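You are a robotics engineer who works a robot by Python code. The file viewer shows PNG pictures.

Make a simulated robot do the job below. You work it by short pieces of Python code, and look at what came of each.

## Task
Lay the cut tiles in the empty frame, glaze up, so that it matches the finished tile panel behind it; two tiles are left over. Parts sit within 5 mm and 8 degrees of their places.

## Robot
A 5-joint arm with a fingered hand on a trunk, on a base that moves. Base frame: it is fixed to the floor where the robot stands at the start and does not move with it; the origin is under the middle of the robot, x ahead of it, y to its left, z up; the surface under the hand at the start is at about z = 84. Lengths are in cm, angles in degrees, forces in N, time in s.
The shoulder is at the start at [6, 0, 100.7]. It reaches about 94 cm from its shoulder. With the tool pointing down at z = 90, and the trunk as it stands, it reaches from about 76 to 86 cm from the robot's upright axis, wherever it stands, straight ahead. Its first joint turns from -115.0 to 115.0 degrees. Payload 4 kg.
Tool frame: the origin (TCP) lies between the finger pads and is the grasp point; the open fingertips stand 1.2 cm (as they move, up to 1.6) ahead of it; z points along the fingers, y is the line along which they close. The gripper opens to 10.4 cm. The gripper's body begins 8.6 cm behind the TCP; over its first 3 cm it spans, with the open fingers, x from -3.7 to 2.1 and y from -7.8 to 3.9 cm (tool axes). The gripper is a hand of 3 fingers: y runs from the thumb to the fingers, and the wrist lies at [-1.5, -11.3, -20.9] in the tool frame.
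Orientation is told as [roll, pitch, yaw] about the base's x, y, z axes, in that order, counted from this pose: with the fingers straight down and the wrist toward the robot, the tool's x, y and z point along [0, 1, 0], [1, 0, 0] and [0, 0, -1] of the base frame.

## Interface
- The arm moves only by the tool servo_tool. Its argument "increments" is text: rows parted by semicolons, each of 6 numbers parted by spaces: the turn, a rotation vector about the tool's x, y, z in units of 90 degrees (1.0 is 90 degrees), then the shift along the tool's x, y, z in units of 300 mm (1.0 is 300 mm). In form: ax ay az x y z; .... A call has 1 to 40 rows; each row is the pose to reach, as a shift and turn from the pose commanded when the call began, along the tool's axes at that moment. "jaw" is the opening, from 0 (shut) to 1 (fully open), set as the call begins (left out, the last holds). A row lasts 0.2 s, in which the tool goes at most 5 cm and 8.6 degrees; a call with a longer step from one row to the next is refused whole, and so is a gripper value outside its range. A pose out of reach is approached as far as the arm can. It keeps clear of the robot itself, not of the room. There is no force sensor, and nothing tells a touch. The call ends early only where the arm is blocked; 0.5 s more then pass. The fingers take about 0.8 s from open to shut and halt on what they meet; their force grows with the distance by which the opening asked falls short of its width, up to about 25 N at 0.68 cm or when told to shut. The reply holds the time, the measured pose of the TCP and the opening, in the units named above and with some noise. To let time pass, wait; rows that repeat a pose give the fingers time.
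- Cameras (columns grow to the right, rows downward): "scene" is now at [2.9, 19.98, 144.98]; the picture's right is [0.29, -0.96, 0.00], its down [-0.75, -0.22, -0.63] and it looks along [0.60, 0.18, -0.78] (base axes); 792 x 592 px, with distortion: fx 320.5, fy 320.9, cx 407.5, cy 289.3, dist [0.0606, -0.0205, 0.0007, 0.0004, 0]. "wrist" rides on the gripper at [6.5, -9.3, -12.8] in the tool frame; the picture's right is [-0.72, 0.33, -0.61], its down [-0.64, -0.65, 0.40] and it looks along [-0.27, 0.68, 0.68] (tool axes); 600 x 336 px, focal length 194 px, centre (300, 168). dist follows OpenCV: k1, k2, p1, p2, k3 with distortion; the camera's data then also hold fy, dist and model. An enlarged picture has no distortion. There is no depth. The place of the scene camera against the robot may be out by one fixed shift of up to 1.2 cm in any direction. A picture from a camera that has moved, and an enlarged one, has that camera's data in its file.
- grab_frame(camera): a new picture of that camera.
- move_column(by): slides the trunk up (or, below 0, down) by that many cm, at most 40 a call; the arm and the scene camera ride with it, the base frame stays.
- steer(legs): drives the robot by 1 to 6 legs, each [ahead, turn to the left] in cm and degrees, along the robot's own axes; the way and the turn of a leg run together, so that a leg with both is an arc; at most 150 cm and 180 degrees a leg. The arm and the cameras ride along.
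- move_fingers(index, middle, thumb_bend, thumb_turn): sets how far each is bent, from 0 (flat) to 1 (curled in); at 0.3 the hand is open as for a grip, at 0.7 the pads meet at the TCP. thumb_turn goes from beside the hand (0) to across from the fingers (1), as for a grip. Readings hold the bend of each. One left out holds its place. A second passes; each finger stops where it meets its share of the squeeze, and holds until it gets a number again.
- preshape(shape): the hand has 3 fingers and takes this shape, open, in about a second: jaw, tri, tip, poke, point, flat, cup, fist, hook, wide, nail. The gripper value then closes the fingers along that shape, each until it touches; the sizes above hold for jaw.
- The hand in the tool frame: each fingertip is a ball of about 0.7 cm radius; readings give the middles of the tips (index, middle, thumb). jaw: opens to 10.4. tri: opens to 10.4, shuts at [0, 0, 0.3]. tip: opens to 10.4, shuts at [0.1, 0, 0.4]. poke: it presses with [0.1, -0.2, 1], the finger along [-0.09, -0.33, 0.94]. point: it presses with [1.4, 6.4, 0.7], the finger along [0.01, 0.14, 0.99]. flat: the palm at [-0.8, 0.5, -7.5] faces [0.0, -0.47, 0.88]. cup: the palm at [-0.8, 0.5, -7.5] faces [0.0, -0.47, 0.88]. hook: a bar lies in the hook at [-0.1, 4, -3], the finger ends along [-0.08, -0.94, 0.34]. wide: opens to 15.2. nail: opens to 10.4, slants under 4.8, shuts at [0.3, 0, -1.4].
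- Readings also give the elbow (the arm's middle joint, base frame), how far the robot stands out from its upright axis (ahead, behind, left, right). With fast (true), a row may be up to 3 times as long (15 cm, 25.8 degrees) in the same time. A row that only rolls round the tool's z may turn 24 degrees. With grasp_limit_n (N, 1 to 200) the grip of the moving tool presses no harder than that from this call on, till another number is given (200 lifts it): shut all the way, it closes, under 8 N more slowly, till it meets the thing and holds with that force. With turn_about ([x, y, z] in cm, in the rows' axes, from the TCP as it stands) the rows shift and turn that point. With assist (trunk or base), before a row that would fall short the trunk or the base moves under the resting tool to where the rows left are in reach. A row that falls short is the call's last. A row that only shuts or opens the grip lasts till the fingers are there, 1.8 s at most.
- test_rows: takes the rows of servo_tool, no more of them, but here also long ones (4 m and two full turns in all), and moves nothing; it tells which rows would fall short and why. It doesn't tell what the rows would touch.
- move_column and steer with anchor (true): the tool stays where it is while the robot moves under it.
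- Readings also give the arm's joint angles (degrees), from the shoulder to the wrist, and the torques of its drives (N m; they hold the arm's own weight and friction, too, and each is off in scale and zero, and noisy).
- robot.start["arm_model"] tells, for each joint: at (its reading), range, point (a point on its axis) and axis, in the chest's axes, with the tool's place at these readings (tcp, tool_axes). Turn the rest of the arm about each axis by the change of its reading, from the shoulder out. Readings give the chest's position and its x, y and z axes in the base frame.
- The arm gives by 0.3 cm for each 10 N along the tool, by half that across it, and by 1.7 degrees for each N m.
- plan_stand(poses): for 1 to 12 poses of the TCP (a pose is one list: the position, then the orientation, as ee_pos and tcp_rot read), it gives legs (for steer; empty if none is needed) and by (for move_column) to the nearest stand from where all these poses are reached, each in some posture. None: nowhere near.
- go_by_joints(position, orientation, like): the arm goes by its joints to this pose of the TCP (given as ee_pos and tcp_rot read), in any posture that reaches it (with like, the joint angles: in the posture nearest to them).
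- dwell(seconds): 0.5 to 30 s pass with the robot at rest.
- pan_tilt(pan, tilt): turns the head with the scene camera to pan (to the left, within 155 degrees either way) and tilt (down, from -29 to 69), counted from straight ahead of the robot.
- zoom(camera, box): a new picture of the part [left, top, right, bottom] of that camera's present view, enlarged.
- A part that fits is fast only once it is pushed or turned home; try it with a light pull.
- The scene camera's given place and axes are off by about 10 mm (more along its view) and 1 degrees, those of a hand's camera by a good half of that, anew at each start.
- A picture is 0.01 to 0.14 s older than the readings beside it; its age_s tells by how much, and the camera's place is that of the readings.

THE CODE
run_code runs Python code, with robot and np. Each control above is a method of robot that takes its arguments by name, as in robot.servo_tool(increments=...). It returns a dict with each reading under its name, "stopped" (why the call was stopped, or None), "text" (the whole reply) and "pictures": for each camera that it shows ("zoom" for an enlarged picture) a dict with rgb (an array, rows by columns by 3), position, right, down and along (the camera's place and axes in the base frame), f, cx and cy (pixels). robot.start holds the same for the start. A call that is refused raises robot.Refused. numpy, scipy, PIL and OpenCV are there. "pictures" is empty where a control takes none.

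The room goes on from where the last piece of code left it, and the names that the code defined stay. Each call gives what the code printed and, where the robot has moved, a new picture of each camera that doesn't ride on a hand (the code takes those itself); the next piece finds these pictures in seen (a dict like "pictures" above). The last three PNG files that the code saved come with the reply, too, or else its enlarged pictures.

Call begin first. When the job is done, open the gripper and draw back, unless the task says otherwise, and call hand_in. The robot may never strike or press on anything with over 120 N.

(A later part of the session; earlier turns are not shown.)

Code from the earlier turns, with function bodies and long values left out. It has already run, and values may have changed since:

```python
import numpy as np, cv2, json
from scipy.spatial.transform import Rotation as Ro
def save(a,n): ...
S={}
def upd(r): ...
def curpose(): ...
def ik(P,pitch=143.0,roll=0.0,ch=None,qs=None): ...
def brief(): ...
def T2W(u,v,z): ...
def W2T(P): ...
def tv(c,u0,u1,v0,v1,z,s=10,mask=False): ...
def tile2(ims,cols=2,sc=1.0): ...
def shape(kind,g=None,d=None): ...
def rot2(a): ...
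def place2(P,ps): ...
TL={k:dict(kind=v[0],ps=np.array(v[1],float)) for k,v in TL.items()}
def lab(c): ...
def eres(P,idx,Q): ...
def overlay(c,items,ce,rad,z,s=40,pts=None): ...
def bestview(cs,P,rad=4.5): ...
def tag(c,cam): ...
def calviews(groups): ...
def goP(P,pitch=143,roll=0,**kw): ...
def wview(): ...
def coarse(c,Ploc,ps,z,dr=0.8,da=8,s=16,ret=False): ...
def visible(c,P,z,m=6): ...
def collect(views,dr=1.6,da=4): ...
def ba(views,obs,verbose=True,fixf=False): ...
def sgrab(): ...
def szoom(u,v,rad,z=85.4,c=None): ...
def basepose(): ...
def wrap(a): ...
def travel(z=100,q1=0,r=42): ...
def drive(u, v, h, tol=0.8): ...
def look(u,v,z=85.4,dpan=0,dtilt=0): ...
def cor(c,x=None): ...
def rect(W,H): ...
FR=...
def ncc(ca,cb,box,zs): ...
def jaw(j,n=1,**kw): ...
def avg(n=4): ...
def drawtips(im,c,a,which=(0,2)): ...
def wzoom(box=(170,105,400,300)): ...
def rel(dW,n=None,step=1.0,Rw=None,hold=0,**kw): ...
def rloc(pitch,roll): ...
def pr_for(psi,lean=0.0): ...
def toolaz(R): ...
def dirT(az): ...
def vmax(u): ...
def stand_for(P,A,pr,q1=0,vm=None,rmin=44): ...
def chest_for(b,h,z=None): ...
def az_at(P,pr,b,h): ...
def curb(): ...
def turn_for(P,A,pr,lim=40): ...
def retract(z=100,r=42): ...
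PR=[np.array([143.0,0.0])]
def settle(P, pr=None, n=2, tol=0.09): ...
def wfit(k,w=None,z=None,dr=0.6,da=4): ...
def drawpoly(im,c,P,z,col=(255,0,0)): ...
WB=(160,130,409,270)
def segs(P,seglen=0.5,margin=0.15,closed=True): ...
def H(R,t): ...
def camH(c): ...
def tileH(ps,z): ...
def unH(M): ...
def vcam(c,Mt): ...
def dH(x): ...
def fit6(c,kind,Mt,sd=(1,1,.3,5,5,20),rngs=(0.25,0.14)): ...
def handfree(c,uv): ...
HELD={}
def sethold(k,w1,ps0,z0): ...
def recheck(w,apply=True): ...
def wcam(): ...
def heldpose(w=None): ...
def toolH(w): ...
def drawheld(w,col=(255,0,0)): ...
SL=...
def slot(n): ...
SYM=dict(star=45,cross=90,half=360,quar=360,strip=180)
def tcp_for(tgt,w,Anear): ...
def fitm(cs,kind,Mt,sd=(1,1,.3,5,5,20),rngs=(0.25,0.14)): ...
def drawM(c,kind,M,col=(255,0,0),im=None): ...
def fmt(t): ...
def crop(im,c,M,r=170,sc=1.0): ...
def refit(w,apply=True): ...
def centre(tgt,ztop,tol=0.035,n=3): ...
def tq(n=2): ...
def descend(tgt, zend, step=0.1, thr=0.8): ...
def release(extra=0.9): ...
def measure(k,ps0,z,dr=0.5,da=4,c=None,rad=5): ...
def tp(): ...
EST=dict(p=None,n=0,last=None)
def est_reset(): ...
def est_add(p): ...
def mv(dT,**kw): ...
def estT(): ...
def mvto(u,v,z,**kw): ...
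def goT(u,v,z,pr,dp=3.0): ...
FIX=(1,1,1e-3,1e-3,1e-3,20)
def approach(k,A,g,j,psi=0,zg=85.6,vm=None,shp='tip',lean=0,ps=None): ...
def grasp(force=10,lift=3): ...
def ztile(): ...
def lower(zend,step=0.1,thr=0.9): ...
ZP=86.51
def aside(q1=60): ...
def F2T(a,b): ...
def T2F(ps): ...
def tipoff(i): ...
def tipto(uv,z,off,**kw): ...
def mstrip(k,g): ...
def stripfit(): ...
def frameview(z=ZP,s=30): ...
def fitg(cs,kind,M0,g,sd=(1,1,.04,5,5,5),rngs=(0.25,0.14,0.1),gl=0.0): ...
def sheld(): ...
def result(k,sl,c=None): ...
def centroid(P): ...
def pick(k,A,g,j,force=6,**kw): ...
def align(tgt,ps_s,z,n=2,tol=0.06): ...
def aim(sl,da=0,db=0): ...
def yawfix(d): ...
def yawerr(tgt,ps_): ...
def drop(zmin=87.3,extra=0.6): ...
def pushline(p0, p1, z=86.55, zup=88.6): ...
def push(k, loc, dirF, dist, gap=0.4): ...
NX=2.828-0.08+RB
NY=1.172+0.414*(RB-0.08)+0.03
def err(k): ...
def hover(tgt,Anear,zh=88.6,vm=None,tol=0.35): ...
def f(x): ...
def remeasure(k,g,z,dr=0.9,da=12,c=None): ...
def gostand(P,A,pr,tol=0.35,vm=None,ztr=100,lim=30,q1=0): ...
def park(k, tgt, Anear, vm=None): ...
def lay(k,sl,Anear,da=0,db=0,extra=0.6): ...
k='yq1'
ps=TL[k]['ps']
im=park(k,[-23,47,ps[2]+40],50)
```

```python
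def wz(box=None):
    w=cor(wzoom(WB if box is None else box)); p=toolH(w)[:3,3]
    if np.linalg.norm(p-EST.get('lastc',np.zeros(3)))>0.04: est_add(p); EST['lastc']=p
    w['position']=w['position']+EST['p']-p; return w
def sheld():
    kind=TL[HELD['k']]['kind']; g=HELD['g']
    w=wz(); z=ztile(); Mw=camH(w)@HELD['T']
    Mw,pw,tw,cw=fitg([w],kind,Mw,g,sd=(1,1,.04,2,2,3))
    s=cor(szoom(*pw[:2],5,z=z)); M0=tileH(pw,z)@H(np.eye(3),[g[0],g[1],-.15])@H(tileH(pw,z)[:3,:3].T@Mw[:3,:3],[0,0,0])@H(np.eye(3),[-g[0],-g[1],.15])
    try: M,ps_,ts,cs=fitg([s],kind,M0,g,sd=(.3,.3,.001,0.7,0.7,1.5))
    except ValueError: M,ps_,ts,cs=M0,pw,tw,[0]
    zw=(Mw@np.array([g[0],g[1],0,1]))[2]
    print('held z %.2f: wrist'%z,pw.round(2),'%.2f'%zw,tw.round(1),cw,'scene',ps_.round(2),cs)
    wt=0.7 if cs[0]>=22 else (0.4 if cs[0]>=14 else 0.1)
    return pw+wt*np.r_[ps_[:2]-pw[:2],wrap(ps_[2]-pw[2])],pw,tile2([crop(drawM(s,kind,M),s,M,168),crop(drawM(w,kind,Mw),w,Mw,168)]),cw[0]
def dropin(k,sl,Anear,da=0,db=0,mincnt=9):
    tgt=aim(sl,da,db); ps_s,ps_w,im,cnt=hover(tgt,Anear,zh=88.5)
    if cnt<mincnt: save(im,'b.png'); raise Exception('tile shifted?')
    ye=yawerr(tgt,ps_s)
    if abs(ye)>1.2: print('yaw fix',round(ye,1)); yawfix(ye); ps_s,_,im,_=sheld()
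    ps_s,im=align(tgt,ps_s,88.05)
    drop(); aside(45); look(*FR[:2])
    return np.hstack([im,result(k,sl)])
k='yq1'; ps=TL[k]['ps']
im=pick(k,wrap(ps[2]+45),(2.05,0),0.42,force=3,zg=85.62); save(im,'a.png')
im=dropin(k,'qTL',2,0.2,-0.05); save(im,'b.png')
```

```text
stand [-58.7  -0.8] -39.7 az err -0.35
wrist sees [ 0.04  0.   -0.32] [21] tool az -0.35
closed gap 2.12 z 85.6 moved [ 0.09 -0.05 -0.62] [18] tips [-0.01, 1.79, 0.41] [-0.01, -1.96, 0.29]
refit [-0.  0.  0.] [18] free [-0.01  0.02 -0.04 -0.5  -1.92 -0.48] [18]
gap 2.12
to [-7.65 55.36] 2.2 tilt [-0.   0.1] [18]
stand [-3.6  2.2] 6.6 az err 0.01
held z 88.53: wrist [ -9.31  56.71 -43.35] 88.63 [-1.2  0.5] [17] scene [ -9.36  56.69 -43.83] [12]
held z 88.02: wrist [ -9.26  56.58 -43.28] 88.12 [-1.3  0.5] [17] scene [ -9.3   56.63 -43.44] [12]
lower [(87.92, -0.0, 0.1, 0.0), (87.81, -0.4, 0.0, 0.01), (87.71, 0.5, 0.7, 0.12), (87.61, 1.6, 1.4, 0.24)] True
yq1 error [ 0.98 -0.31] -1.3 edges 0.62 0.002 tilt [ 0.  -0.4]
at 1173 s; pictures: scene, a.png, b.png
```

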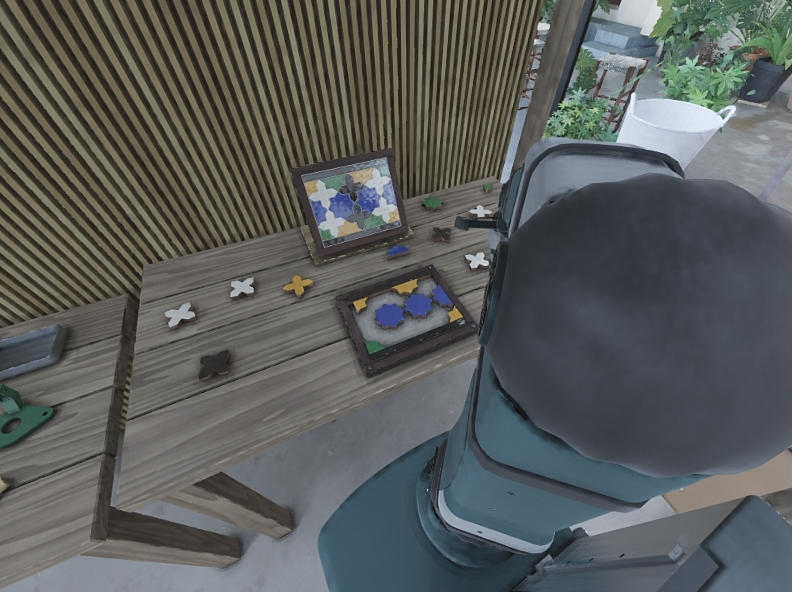

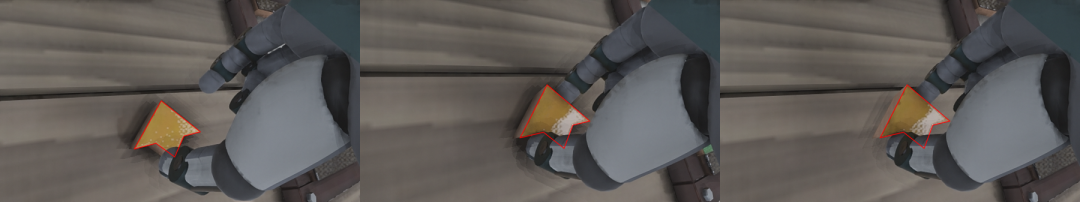

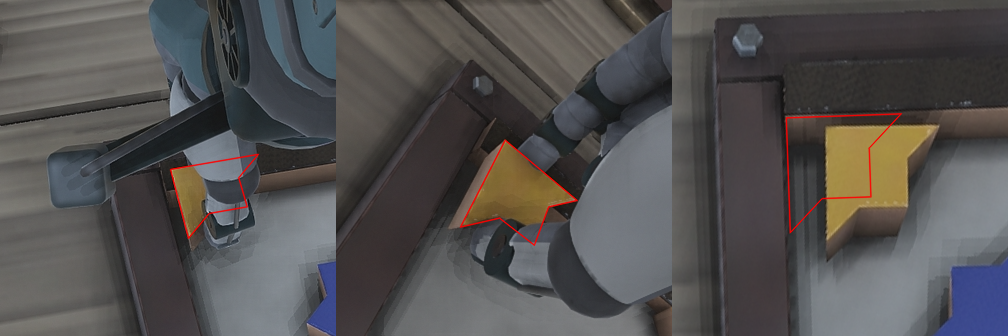

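```python
remeasure('yq1',slot('qTL')+[1.3,-0.3,0],ZP)
upd(robot.preshape(shape='poke')); PR[0]=pr_for(0)
e=err('yq1'); print(e)
push('yq1',rot2(45)@[NY+0.1,-NX],(0,1),-e[1]+0.1)
push('yq1',rot2(45)@[NX,-NY-0.05],(-1,0),e[0]+0.05)
mv([0,0,6],step=2); aside(45); look(*FR[:2])
save(result('yq1','qTL'),'a.png')
```

```text
yq1 at [ -8.14  56.35 -44.26] frame [-10.74   7.69 -46.25] edges 1.0 0.003 tilt [-0.2 -0.1]
[ 1.295 -0.33 ]
pushed 0.83 dtq [ 0.  -0.9  0.1 -0.  -0. ]
pushed 1.74 dtq [-1.   0.2 -0.3 -0.1  0.1]
yq1 error [-0.08  0.25] 0.1 edges 1.0 0.002 tilt [-0.2 -0.1]
at 1208 s; pictures: scene, a.png
```

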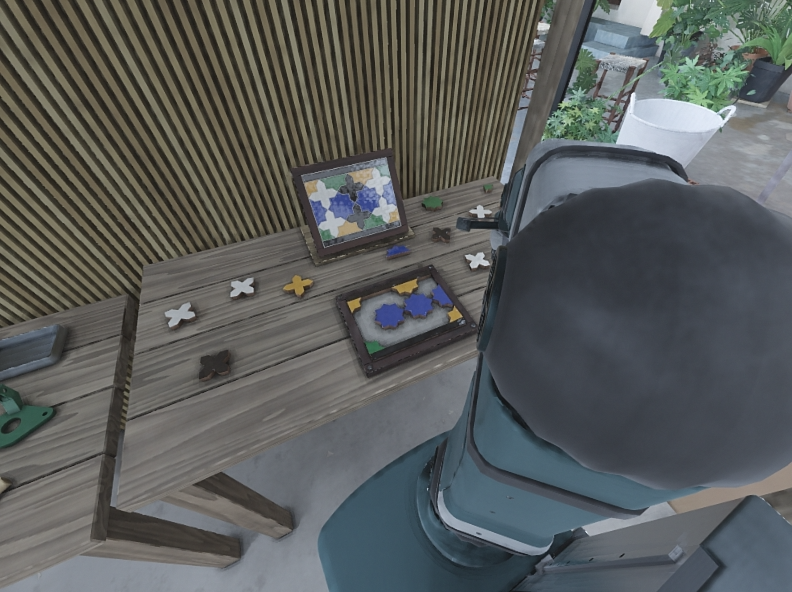

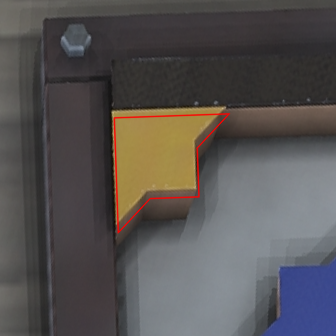

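```python
k='bh2'; ps=TL[k]['ps']
im=pick(k,wrap(ps[2]-90),(1.65,0.25),0.46,force=4,shp='jaw',zg=85.55); save(im,'a.png')
im=park(k,[-22,43,40],-50); save(im,'b.png')
```

```text
stand [9.  1.4] -1.2 az err 0.04
wrist sees [-0.04  0.05 -0.47] [27] tool az 0.17
closed gap 2.74 z 85.55 moved [-0.2  -0.04 -0.89] [20] tips [0.69, 1.91, 0.48] [-0.03, -2.35, 0.28]
refit [-0.    0.04 -0.51] [22] free [ 0.01 -0.01  0.02 -0.44  0.94  0.03] [22]
gap 2.82
to [-20.75  44.4 ] -48.5 tilt [-0.2  0.6] [22]
stand [-69.1  -2.5] -32.6 az err -0.03
held z 86.98: wrist [-21.91  43.04  39.53] 87.05 [0.6 0.1] [19] scene [-21.84  43.02  39.48] [32]
lower [(85.65, 0.4, -0.1, 0.02), (85.51, 0.0, 0.1, 0.02), (85.39, -0.0, 0.1, 0.02), (85.28, 0.4, 0.2, 0.02), (85.2, 0.5, 0.3, 0.02)] False
bh2 at [-21.87  43.    40.85] frame [-24.92  -5.18  38.85] edges 1.0 0.004 tilt [0.3 0.2]
at 1280 s; pictures: scene, a.png, b.png
```

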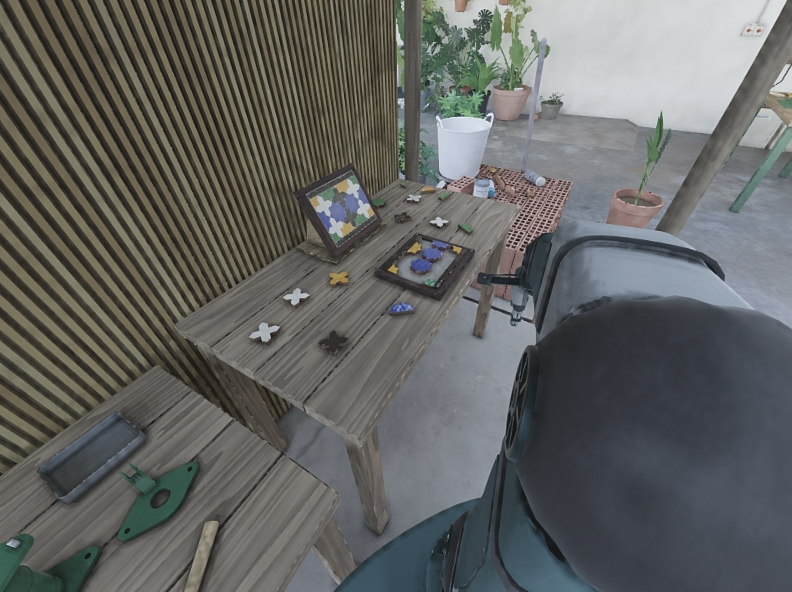

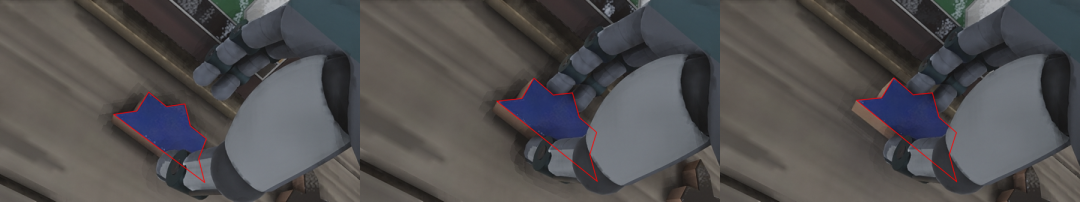

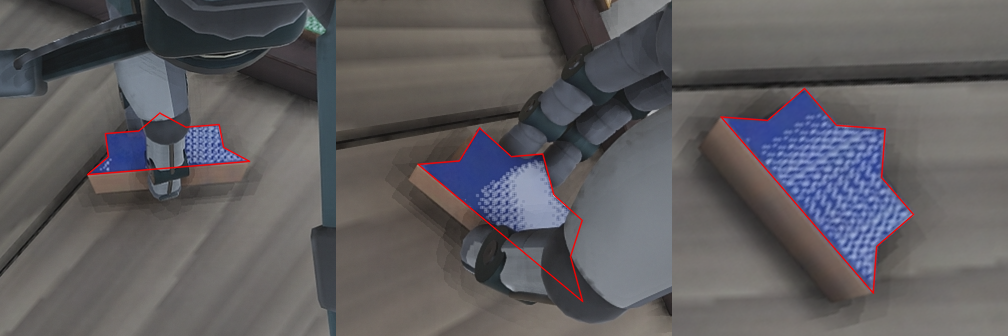

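```python
k='bh2'; ps=TL[k]['ps']
im=pick(k,wrap(ps[2]),(1.5,0),0.68,force=4,zg=85.55); save(im,'a.png')
im=lay(k,'hL',2,da=0.03,extra=0.85); save(im,'b.png')
```

```text
stand [17.   1.1] 31.3 az err 0.0
wrist sees [0.04 0.03 0.  ] [35] tool az -0.25
closed gap 5.13 z 85.55 moved [-0.04 -0.17 -0.37] [30] tips [-0.08, 3.16, 0.42] [0.02, -3.44, 0.33]
refit [-0.    0.   -0.01] [30] free [ 0.04  0.04 -0.09  0.67 -0.13  0.23] [30]
gap 5.13
to [-7.7  48.77] 2.2 tilt [0.1 0. ] [30]
stand [-3.9 -1.2] 5.6 az err -0.01
held z 88.40: wrist [-9.29 48.63  2.27] 88.32 [-1.4 -0.4] [22] scene [-9.23 48.6   2.13] [16]
held z 88.13: wrist [-9.12 48.67  2.15] 88.06 [-1.6 -0.3] [22] scene [-9.14 48.7   2.18] [17]
lower [(87.84, -0.4, 0.1, 0.02), (87.53, -0.4, 0.1, 0.01), (87.24, -0.5, 0.3, -0.01), (86.95, -0.6, 0.2, 0.03)] False
held z 86.94: wrist [-9.15 48.66  2.26] 86.86 [-1.4 -0.6] [22] scene [-9.09 48.69  2.17] [17]
lower [(86.82, -0.1, 0.0, 0.01), (86.7, -0.2, 0.0, 0.04), (86.59, 0.3, 0.3, 0.05), (86.47, 0.4, 0.5, 0.14), (86.36, 0.7, 0.7, 0.16)] False
bh2 error [0.08 0.03] -0.7 edges 1.0 0.006 tilt [-0.2  0.4]
at 1351 s; pictures: scene, a.png, b.png
```

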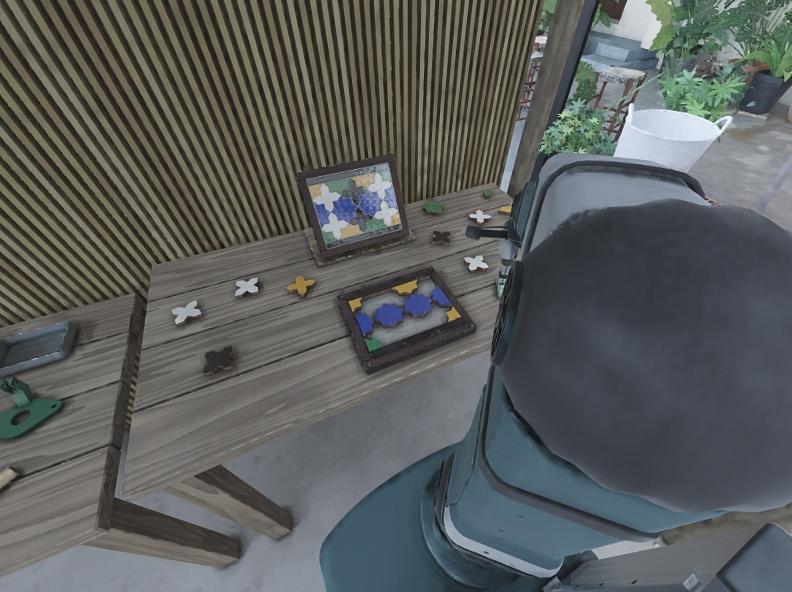

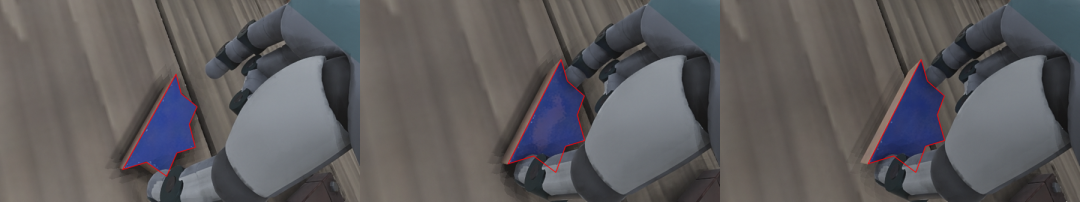

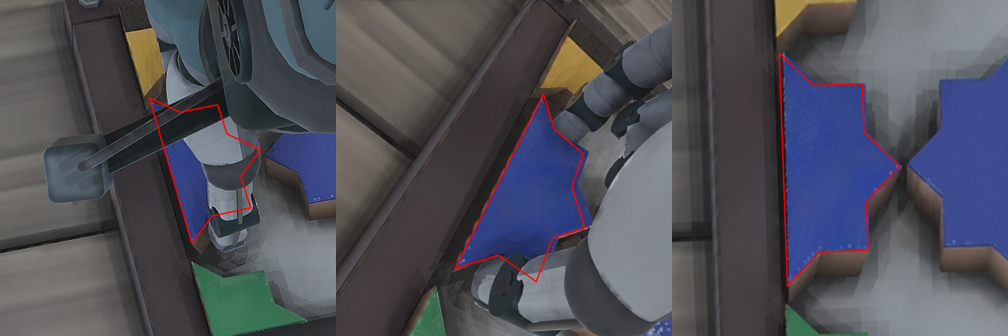

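```python
k='gh2'; ps=TL[k]['ps']
im=pick(k,wrap(ps[2]),(1.5,0),0.68,force=4,zg=85.55); save(im,'a.png')
im=park(k,[-21,43,-52],-52); save(im,'b.png')
```

```text
stand [8.6 1.7] -27.8 az err -0.08
wrist sees [-0.02  0.08 -0.26] [35] tool az -0.14
closed gap 5.06 z 85.56 moved [-0.12 -0.44 -0.12] [30] tips [0.01, 2.99, 0.37] [0.07, -3.63, 0.27]
refit [-0.   -0.01 -0.01] [30] free [ 0.05  0.09 -0.12 -0.21 -0.51 -0.16] [30]
gap 5.06
to [-19.74  41.95] -51.8 tilt [0.1 0.5] [30]
stand [-71.9  -0.3] -51.9 az err -0.51
held z 86.94: wrist [-20.89  43.1  -52.78] 87.06 [-1.2  1.8] [30] scene [-20.79  43.09 -52.61] [24]
lower [(85.68, -0.1, 0.0, 0.01), (85.55, 0.1, -0.0, 0.01), (85.43, 0.0, 0.1, 0.01), (85.29, 0.1, 0.3, -0.01), (85.21, 0.2, 0.5, 0.03)] False
gh2 at [-20.82  43.09 -52.03] frame [-23.87  -5.12 -54.02] edges 1.0 0.009 tilt [ 0.5 -0.5]
at 1421 s; pictures: scene, a.png, b.png
```

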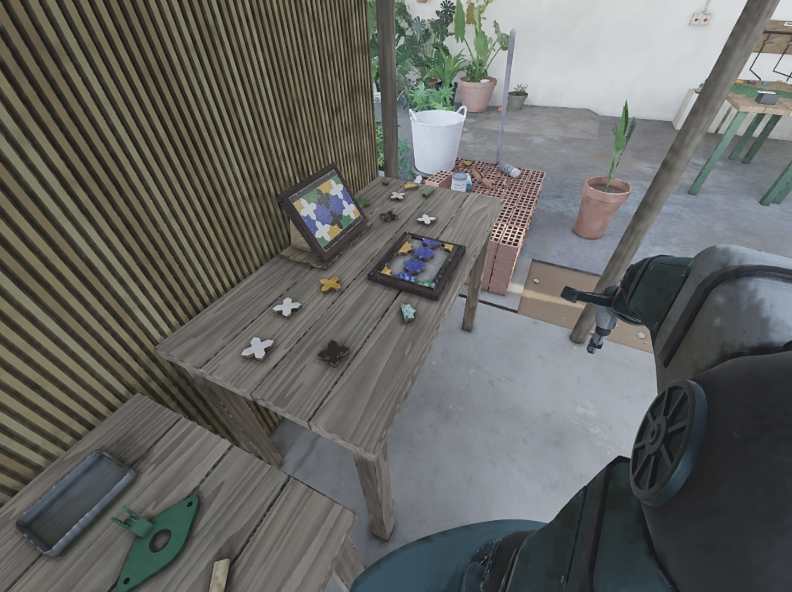

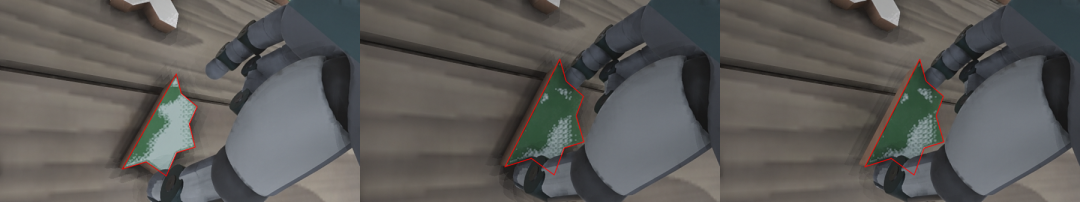

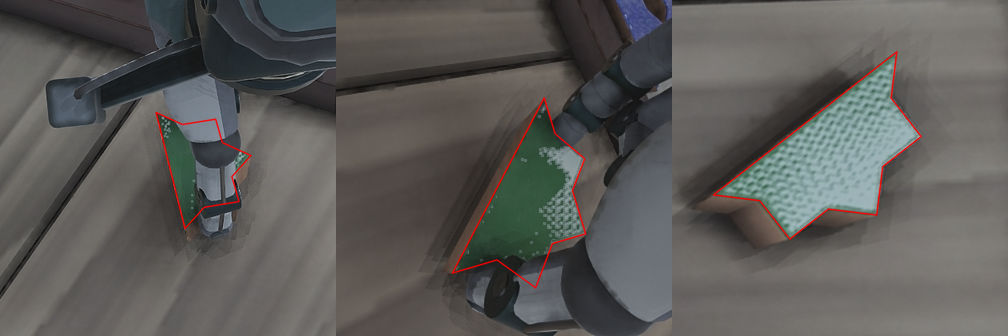

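```python
def drop(zmin=87.3,extra=2.5):
    hit=lower(zmin,step=0.1,thr=0.5)
    if hit: mv([0,0,0.13])
    w0=cor(wzoom(WB)); release(extra); w1=cor(wzoom(WB)); DR[:]=[w0,w1]
    mv([0,0,3],step=0.8); mv([0,0,6],step=2)
DR=[]
def dropin(k,sl,Anear,da=0,db=0,mincnt=9):
    tgt=aim(sl,da,db); ps_s,ps_w,im,cnt=hover(tgt,Anear,zh=88.5)
    if cnt<mincnt: save(im,'b.png'); raise Exception('tile shifted?')
    ye=yawerr(tgt,ps_s)
    if abs(ye)>1.2: print('yaw fix',round(ye,1)); yawfix(ye); ps_s,_,im,_=sheld()
    ps_s,im=align(tgt,ps_s,88.1)
    drop(); aside(45); look(*FR[:2])
    return np.hstack([im,DR[1]['rgb'][:,150:486],result(k,sl)])
k='gh2'; ps=TL[k]['ps']
im=pick(k,wrap(ps[2]+90),(1.42,-1.48),0.42,force=5,shp='jaw',zg=85.65); save(im,'a.png')
im=dropin(k,'hTL',2,-0.07,0.06); save(im,'b.png')
```

```text
stand [11.9  0.1] 31.3 az err 0.01
wrist sees [ 0.04  0.06 -0.06] [21] tool az 0.13
closed gap 2.32 z 85.66 moved [0.06 0.09 1.33] [14] tips [0.58, 1.89, 0.42] [0.04, -2.01, 0.32]
refit [ 0.08  0.04 -1.27] [14] free [ 0.02 -0.03  0.03 -0.76  0.79  0.45] [14]
gap 2.18
to [-3.03 55.74] 2.0 tilt [ 0. -0.] [14]
stand [0.3 1.8] 0.7 az err 0.13
held z 88.50: wrist [ -1.46  56.94 -89.94] 88.54 [1.8 0.1] [11] scene [ -1.52  56.97 -89.28] [29]
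yaw fix 1.5
held z 88.51: wrist [ -1.5   56.97 -88.16] 88.56 [ 0.7 -0. ] [11] scene [ -1.54  57.   -87.71] [30]
held z 88.10: wrist [ -1.5   57.03 -85.96] 88.15 [-0.7 -0.5] [13] scene [ -1.49  57.09 -85.59] [29]
held z 88.10: wrist [ -1.46  56.89 -87.16] 88.14 [ 0.1 -0.3] [11] scene [ -1.45  56.9  -86.77] [26]
lower [(88.01, -0.0, 0.0, -0.03), (87.91, -0.3, 0.0, -0.01), (87.8, 0.1, -0.1, -0.06), (87.7, 0.3, -0.1, -0.05), (87.6, 0.0, 0.0, -0.05), (87.5, 1.7, 1.7, 0.29)] True
gh2 error [-0.26  0.05] 0.9 edges 1.0 0.009 tilt [0.4 0.5]
at 1488 s; pictures: scene, a.png, b.png
```

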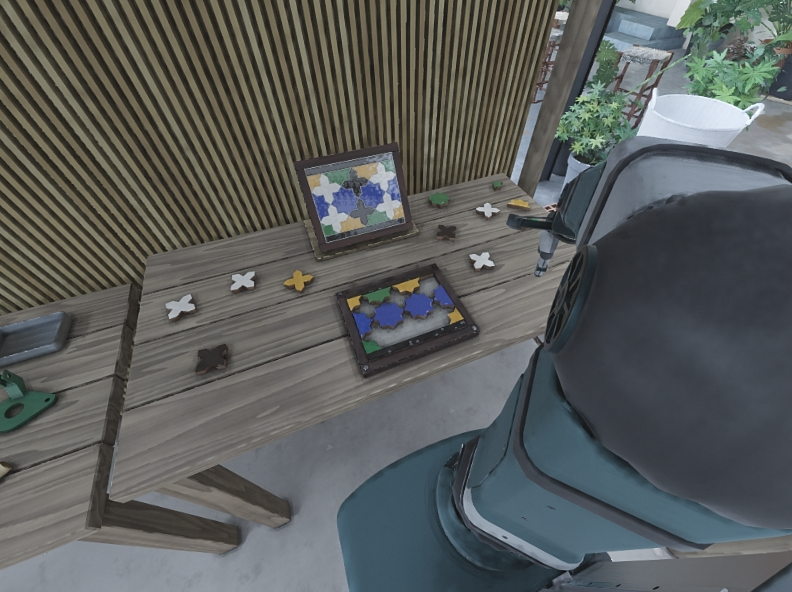

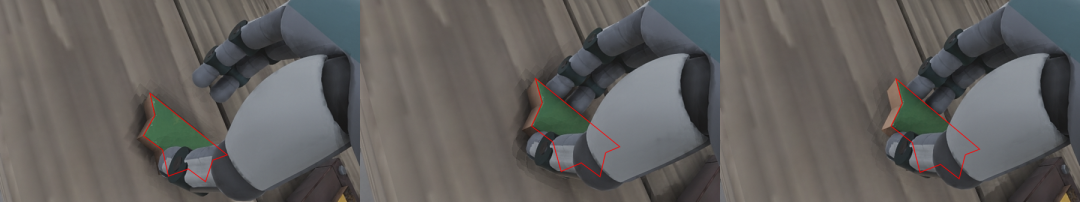

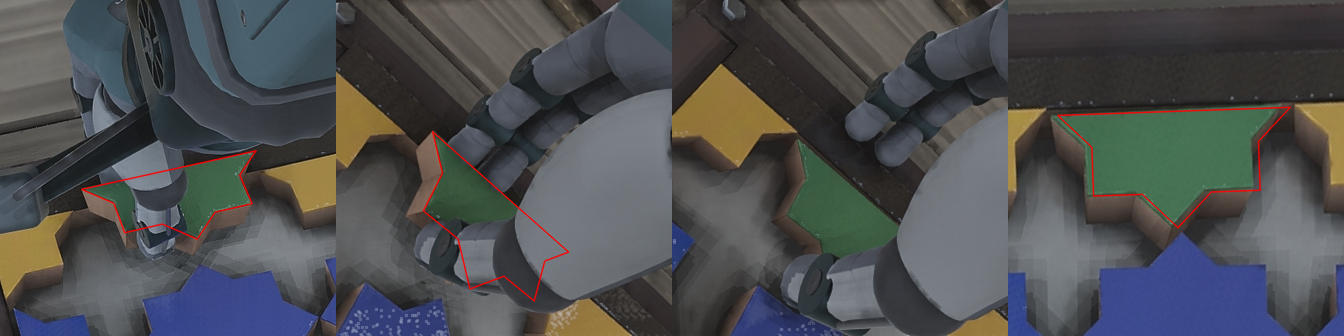

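```python
k='gh1'; ps=TL[k]['ps']
im=pick(k,wrap(ps[2]-90),(1.65,0.25),0.48,force=4,shp='jaw',zg=85.62,psi=5); save(im,'a.png')
im=dropin(k,'hBR',2,0,-0.03); save(im,'b.png')
```

```text
stand [40.   1.6] -10.4 az err 0.28
wrist sees [ 0.02 -0.07  0.17] [27] tool az 0.39
closed gap 2.62 z 85.62 moved [-0.2  -0.13  0.01] [22] tips [0.61, 1.86, 0.43] [0.02, -2.27, 0.29]
refit [-0.02  0.04 -1.2 ] [18] free [-0.04  0.03  0.05  1.07 -0.48  0.37] [21]
gap 2.64
to [ 6.73 42.93] 3.4 tilt [ 0.3 -0.1] [19]
stand [ 6.2 -6.5] -4.5 az err 0.01
held z 88.43: wrist [ 7.14 41.28 91.32] 88.35 [ 1.  -1.2] [19] scene [ 7.07 41.17 91.64] [24]
held z 88.09: wrist [ 7.19 41.19 91.33] 88.00 [ 0.9 -1.3] [19] scene [ 7.1  41.12 91.6 ] [24]
lower [(87.98, 0.1, 0.1, 0.01), (87.88, -0.1, 0.0, 0.0), (87.78, 0.2, 0.2, 0.01), (87.68, 0.2, -0.0, 0.0), (87.58, 1.3, 1.1, 0.2)] True
gh1 error [0.02 0.23] 2.9 edges 1.0 0.011 tilt [0.3 0.7]
at 1553 s; pictures: scene, a.png, b.png
```

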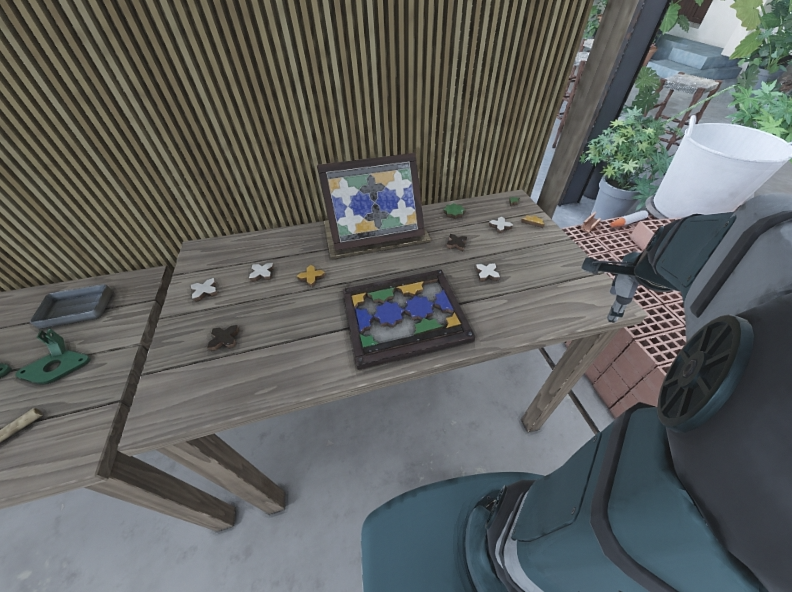

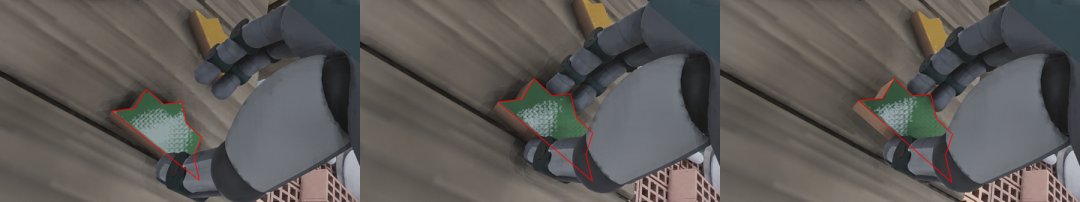

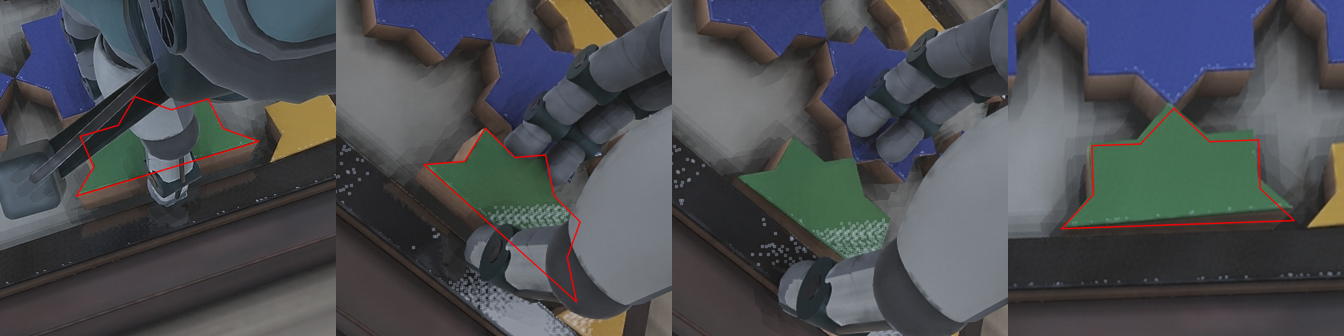

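```python
k='yh2'; ps=TL[k]['ps']
print(stand_for(place2(np.array([1.65,.25]),ps),ps[2]-90,pr_for(-8),vm=6))
im=pick(k,wrap(ps[2]-90),(1.65,0.25),0.48,force=4,shp='jaw',zg=85.65,psi=-8,vm=6); print(S['fingertips']); save(im,'a.png')
im=dropin(k,'hBL',2,0,-0.08); save(im,'b.png')
```

```text
(array([11.411,  5.948]), np.float64(-32.15017215756376), 78.0)
stand [10.9  6.1] -32.2 az err -0.39
wrist sees [-0.08  0.02 -0.28] [26] tool az -0.45
closed gap 2.96 z 85.65 moved [-0.17  0.09 -0.97] [22] tips [0.63, 2.28, 0.37] [0.02, -2.12, 0.29]
refit [-0.02  0.01 -1.07] [20] free [ 0.   -0.02  0.03  1.21  0.81  0.84] [22]
gap 3.01
[[0.6, 2.21, 0.37], [-1.07, 2.08, 0.42], [0.02, -2.12, 0.29]]
to [-1.08 42.57] 3.3 tilt [ 0.5 -0.1] [22]
stand [11.1 -6. ] 14.4 az err -0.01
held z 88.48: wrist [-0.88 40.86 92.22] 88.65 [1.4 0.7] [21] scene [-0.81 40.97 92.38] [29]
held z 88.11: wrist [-0.92 40.71 92.32] 88.28 [1.5 0.7] [21] scene [-0.95 40.87 92.48] [29]
held z 88.10: wrist [-0.86 40.67 92.24] 88.28 [1.5 0.7] [20] scene [-0.85 40.83 92.45] [29]
lower [(88.0, 0.2, 0.0, 0.01), (87.91, 0.3, -0.0, 0.02), (87.81, -0.2, -0.0, -0.01), (87.71, -0.2, 0.1, 0.02), (87.61, -0.1, 0.2, 0.05), (87.51, 1.6, 1.4, 0.25)] True
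yh2 error [-0.15  0.11] -0.9 edges 1.0 0.009 tilt [0.2 0.5]
at 1610 s; pictures: scene, a.png, b.png
```

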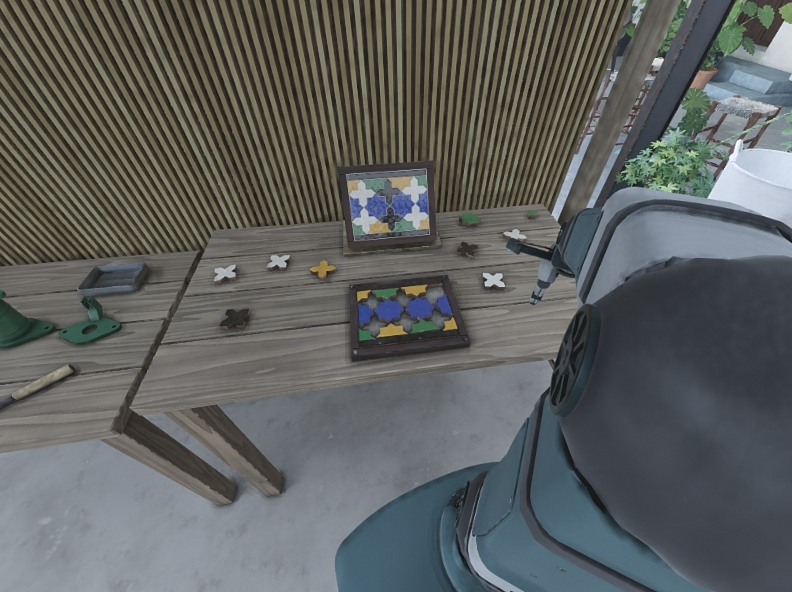

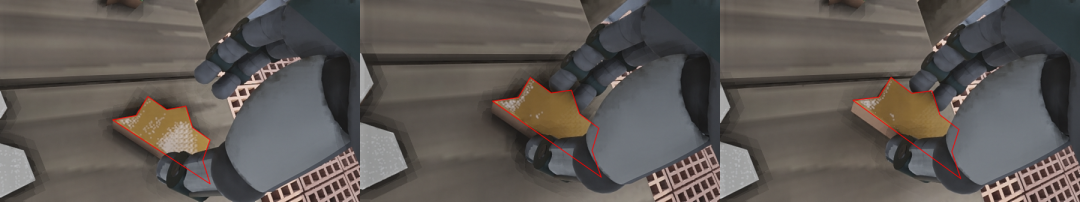

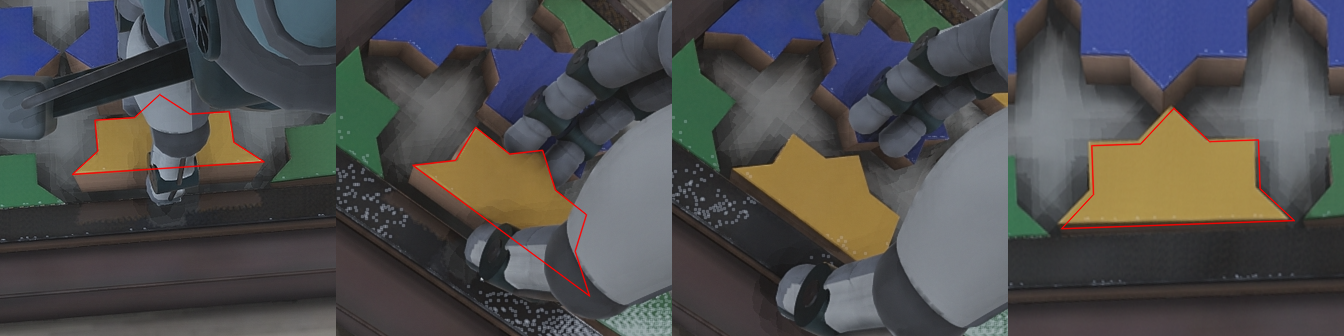

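```python
k='gq2'; ps=TL[k]['ps']; pr=pr_for(0); PR[0]=pr
P=place2(np.array([2.05,0]),ps); A=ps[2]+45
b,h,rho=stand_for(P,A,pr,vm=9.6); print(b,h,rho)
retract(); b0=b-5*dirT(h); drive(*b0,h)
look(*P); im0=remeasure(k,ps,85.35,dr=0.5,da=4); ps=TL[k]['ps']; P=place2(np.array([2.05,0]),ps)
r=upd(robot.steer(legs=[[5.0,0]])); brief(); bc,hc=curb(); print(bc,hc,az_at(P,pr,bc,hc)-A,ik(T2W(*P,85.6),*pr),ik(T2W(*P,94.6),*pr))
save(im0,'a.png')
```

```text
[28.868  9.56 ] -17.89594954662672 78.75
gq2 at [ 52.55  92.51 -62.82] frame [ 51.17  41.72 -64.82] edges 1.0 0.007 tilt [0.4 0.3]
t 1628.0 ee [70.3, -2.18, 100.2] [0.0, 0.2, 16.8] gap 5.79 q [  1.9  -5.2 133.2  15.3  -0.1] base [24.75, -18.01, 18.6] chz 105.67 stop None
[28.819  9.519] -17.300516221372106 -0.06843429368879228 (array([ 0.664, 67.902, 41.942, 33.145, -0.   ]), np.True_) (array([ 0.663, 62.847, 36.995, 43.147, -0.   ]), np.True_)
at 1628 s; pictures: scene, a.png
```

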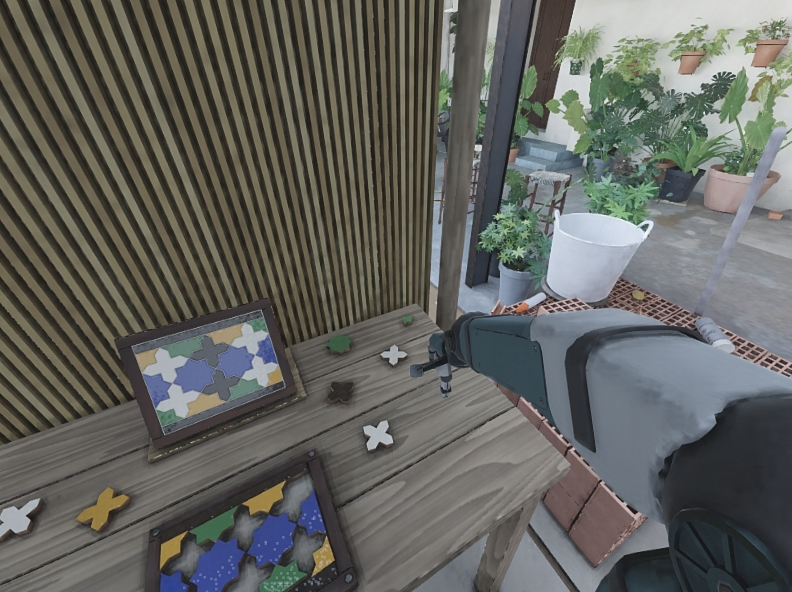

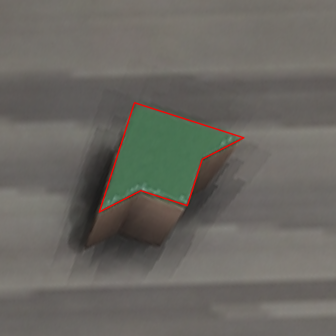

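```python
_gs=gostand
gostand=lambda *a,**kw: None
try: im=pick(k,wrap(ps[2]+45),(2.05,0),0.42,force=3,zg=85.6)
finally: gostand=_gs
save(im,'a.png')
mv([0,0,6],step=1.5); retract(); r=upd(robot.steer(legs=[[-9.0,0]])); est_reset(); brief()
im=park(k,[-21,45,ps[2]-32],-50); save(im,'b.png')
```

```text
wrist sees [ 0.02  0.07 -0.02] [21] tool az -0.08
closed gap 2.18 z 85.62 moved [ 0.1  -0.1  -1.16] [17] tips [0.14, 1.91, 0.43] [0.02, -1.9, 0.28]
refit [ 0.   -0.01  0.18] [17] free [-0.03  0.12 -0.14 -0.16 -0.42 -0.28] [17]
gap 2.13
t 1653.8 ee [61.81, -5.24, 99.69] [0.0, 0.1, 16.6] gap 2.17 q [  2.1  -5.1 133.7  14.5   0.1] base [15.94, -20.94, 18.9] chz 105.74 stop None
to [-21.05  43.  ] -48.0 tilt [0.4 0.3] [17]
stand [-67.9  -0.3] -47.6 az err -0.7
held z 86.99: wrist [-20.9   45.01 -95.44] 87.05 [-0.6  1. ] [17] scene [-20.91  45.05 -95.4 ] [14]
lower [(85.64, 0.1, -0.0, -0.01), (85.51, -0.0, 0.1, -0.02), (85.38, -0.1, 0.1, 0.01), (85.26, 0.8, 0.8, 0.1), (85.2, 1.7, 1.3, 0.22)] True
gq2 at [-20.93  45.05 -94.95] frame [-23.92  -3.16 -96.94] edges 1.0 0.007 tilt [0.8 0.8]
at 1691 s; pictures: scene, a.png, b.png
```

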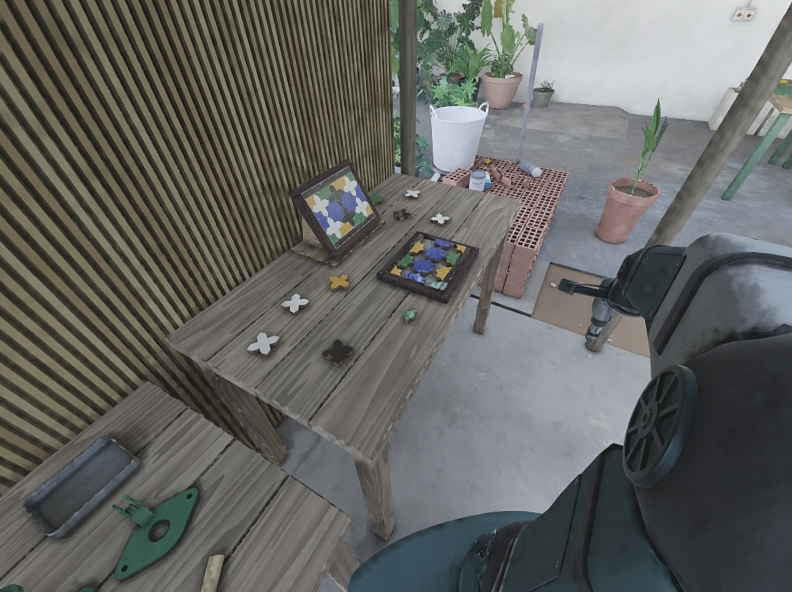

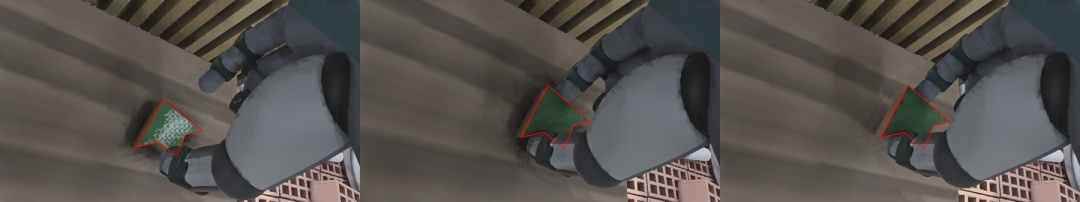

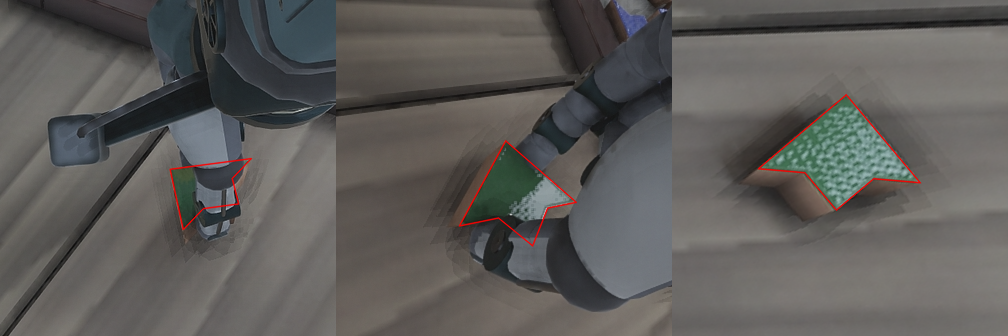

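```python
k='gq2'; ps=TL[k]['ps']
im=pick(k,wrap(ps[2]+135),(2.05,0),0.42,force=3,zg=85.65); save(im,'a.png')
im=dropin(k,'qTR',2,-0.1,0.03); save(im,'b.png')
TL['bs1']['slot']='starL'; TL['bs2']['slot']='starR'
def survey(draw=True):
    look(*FR[:2]); c=sgrab(); cs=[cor(szoom(*F2T(a,0),10.5,z=86.5,c=c)) for a in (-6,6)]
    s_=30; u0,u1,v0,v1=FR[0]-15,FR[0]+15,FR[1]-12.5,FR[1]+12.5
    im=tv(cs[0],u0,u1,v0,v1,ZP,s_); im[:,450:]=tv(cs[1],u0,u1,v0,v1,ZP,s_)[:,450:]
    for k,t in TL.items():
        if not t.get('slot'): continue
        cc=cs[0] if SL[t['slot']][0]<0 else cs[1]
        M,x,cnt=fitm([cc],t['kind'],tileH(t['ps'],ZP),sd=FIX,rngs=(0.3,0.18,0.1)); t['ps']=unH(M)[0]
        M6,x6,c6=fitm([cc],t['kind'],M,sd=(1,1,1e-3,8,8,20),rngs=(0.1,))
        tg=slot(t['slot']); sym=SYM[t['kind']]; P=shape(t['kind']); ce=centroid(P)
        t['err']=np.r_[rot2(-FR[2])@(place2(ce,t['ps'])-place2(ce,tg)),(t['ps'][2]-tg[2]+sym/2)%sym-sym/2]
        print('%s %-5s'%(k,t['slot']),t['err'].round(2),'%d/%d'%(cnt[0],len(segs(P))),'tilt',x6[3:5].round(1))
        if draw:
            Q=place2(P,t['ps']); cv2.polylines(im,[np.round(np.stack([(Q[:,0]-u0)*s_-.5,(v1-Q[:,1])*s_-.5],1)*16).astype(np.int32)],True,(255,0,0),1,cv2.LINE_AA,4)
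    return im
save(survey(),'c.png')
```

```text
stand [15.8 -0.1] 30.5 az err 0.03
wrist sees [ 0.04  0.01 -0.01] [18] tool az -0.15
closed gap 2.35 z 85.64 moved [ 0.15  0.23 -0.24] [14] tips [0.03, 1.77, 0.36] [0.02, -2.08, 0.26]
refit [-0.14  0.    1.94] [4] free [-0.03 -0.01 -0.04 -1.64 -0.63  1.17] [5]
gap 2.35
to [12.9  56.23] -0.7 tilt [-0.1 -0. ] [4]
stand [15.8 -0.1] 19.9 az err -0.01
held z 88.44: wrist [  14.52   57.4  -133.13] 88.61 [-1.6 -0.1] [5] scene [  14.63   57.35 -134.35] [12]
Traceback (most recent call last):
  File "code73", line 4, in <module>
    im=dropin(k,'qTR',2,-0.1,0.03); save(im,'b.png')
  File "code68", line 10, in dropin
    if cnt<mincnt: save(im,'b.png'); raise Exception('tile shifted?')
                                     ^^^^^^^^^^^^^^^^^^^^^^^^^^^^^^^^
Exception: tile shifted?
at 1730 s; pictures: scene, a.png, b.png
```

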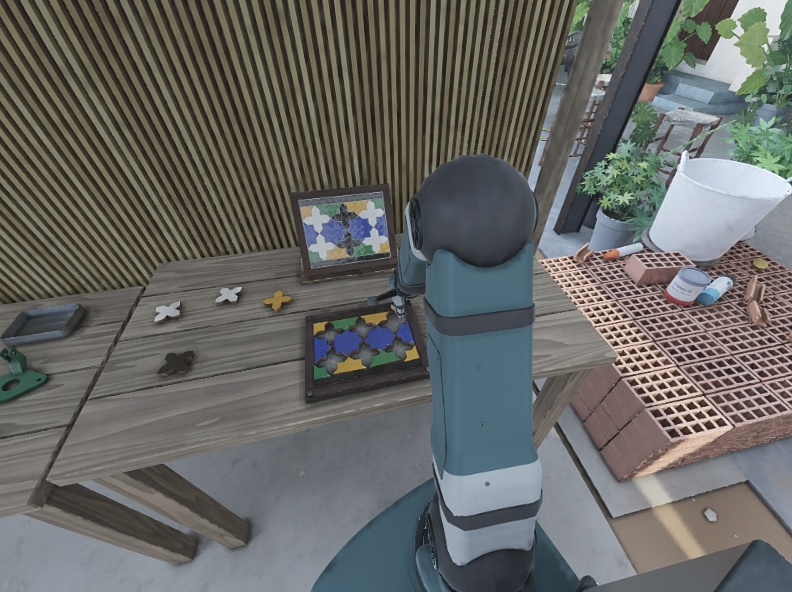

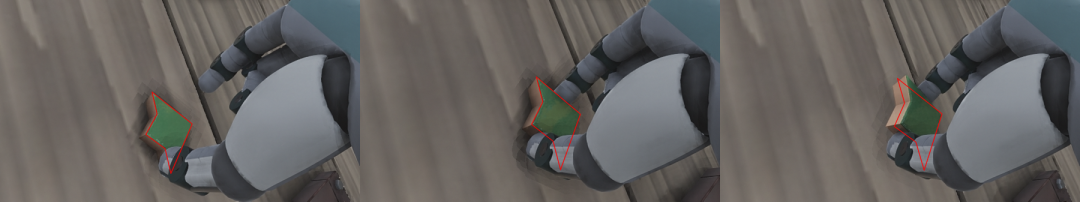

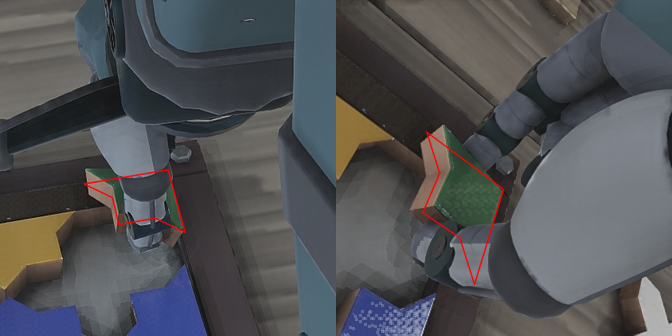

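```python
w=wz((220,165,362,245)); M0=camH(w)@HELD['T']; g=HELD['g']; best=None
Tg=H(np.eye(3),[g[0],g[1],-.15]); yax=M0[:3,:3].T@curpose()[1][:,1]
for a_ in range(-35,36,5):
    M1=M0@Tg@H(Ro.from_rotvec(yax*np.radians(a_)).as_matrix(),[0,0,0])@np.linalg.inv(Tg)
    try: r_=fitg([w],'quar',M1,g,sd=(.3,.3,.15,4,4,4))
    except ValueError: continue
    if best is None or r_[3][0]>best[3][0]: best=r_
M,pw,tw,cw=best; print(pw,T2F(pw),tw,cw,(M@Tg)[2,3]+.15,ztile())
Pb=shape('quar',d=0.22); Bw=W2T(np.c_[Pb,np.full(6,-1.4)]@M[:3,:3].T+M[:3,3]); print(np.array([np.r_[T2F(b[:2]),b[2]] for b in Bw]).round(2))
save(drawM(w,'quar',M),'a.png')
```

```text
[  14.655   57.437 -136.017] [  12.078    7.982 -138.012] [10.213  0.34 ] [15] 88.7547603159588 88.43716015629703
[[11.6   7.77 87.14]
 [ 8.41  7.94 87.72]
 [ 9.21  7.04 87.58]
 [ 9.13  5.51 87.59]
 [10.63  5.43 87.32]
 [11.43  4.53 87.17]]
at 1730 s; pictures: a.png
```

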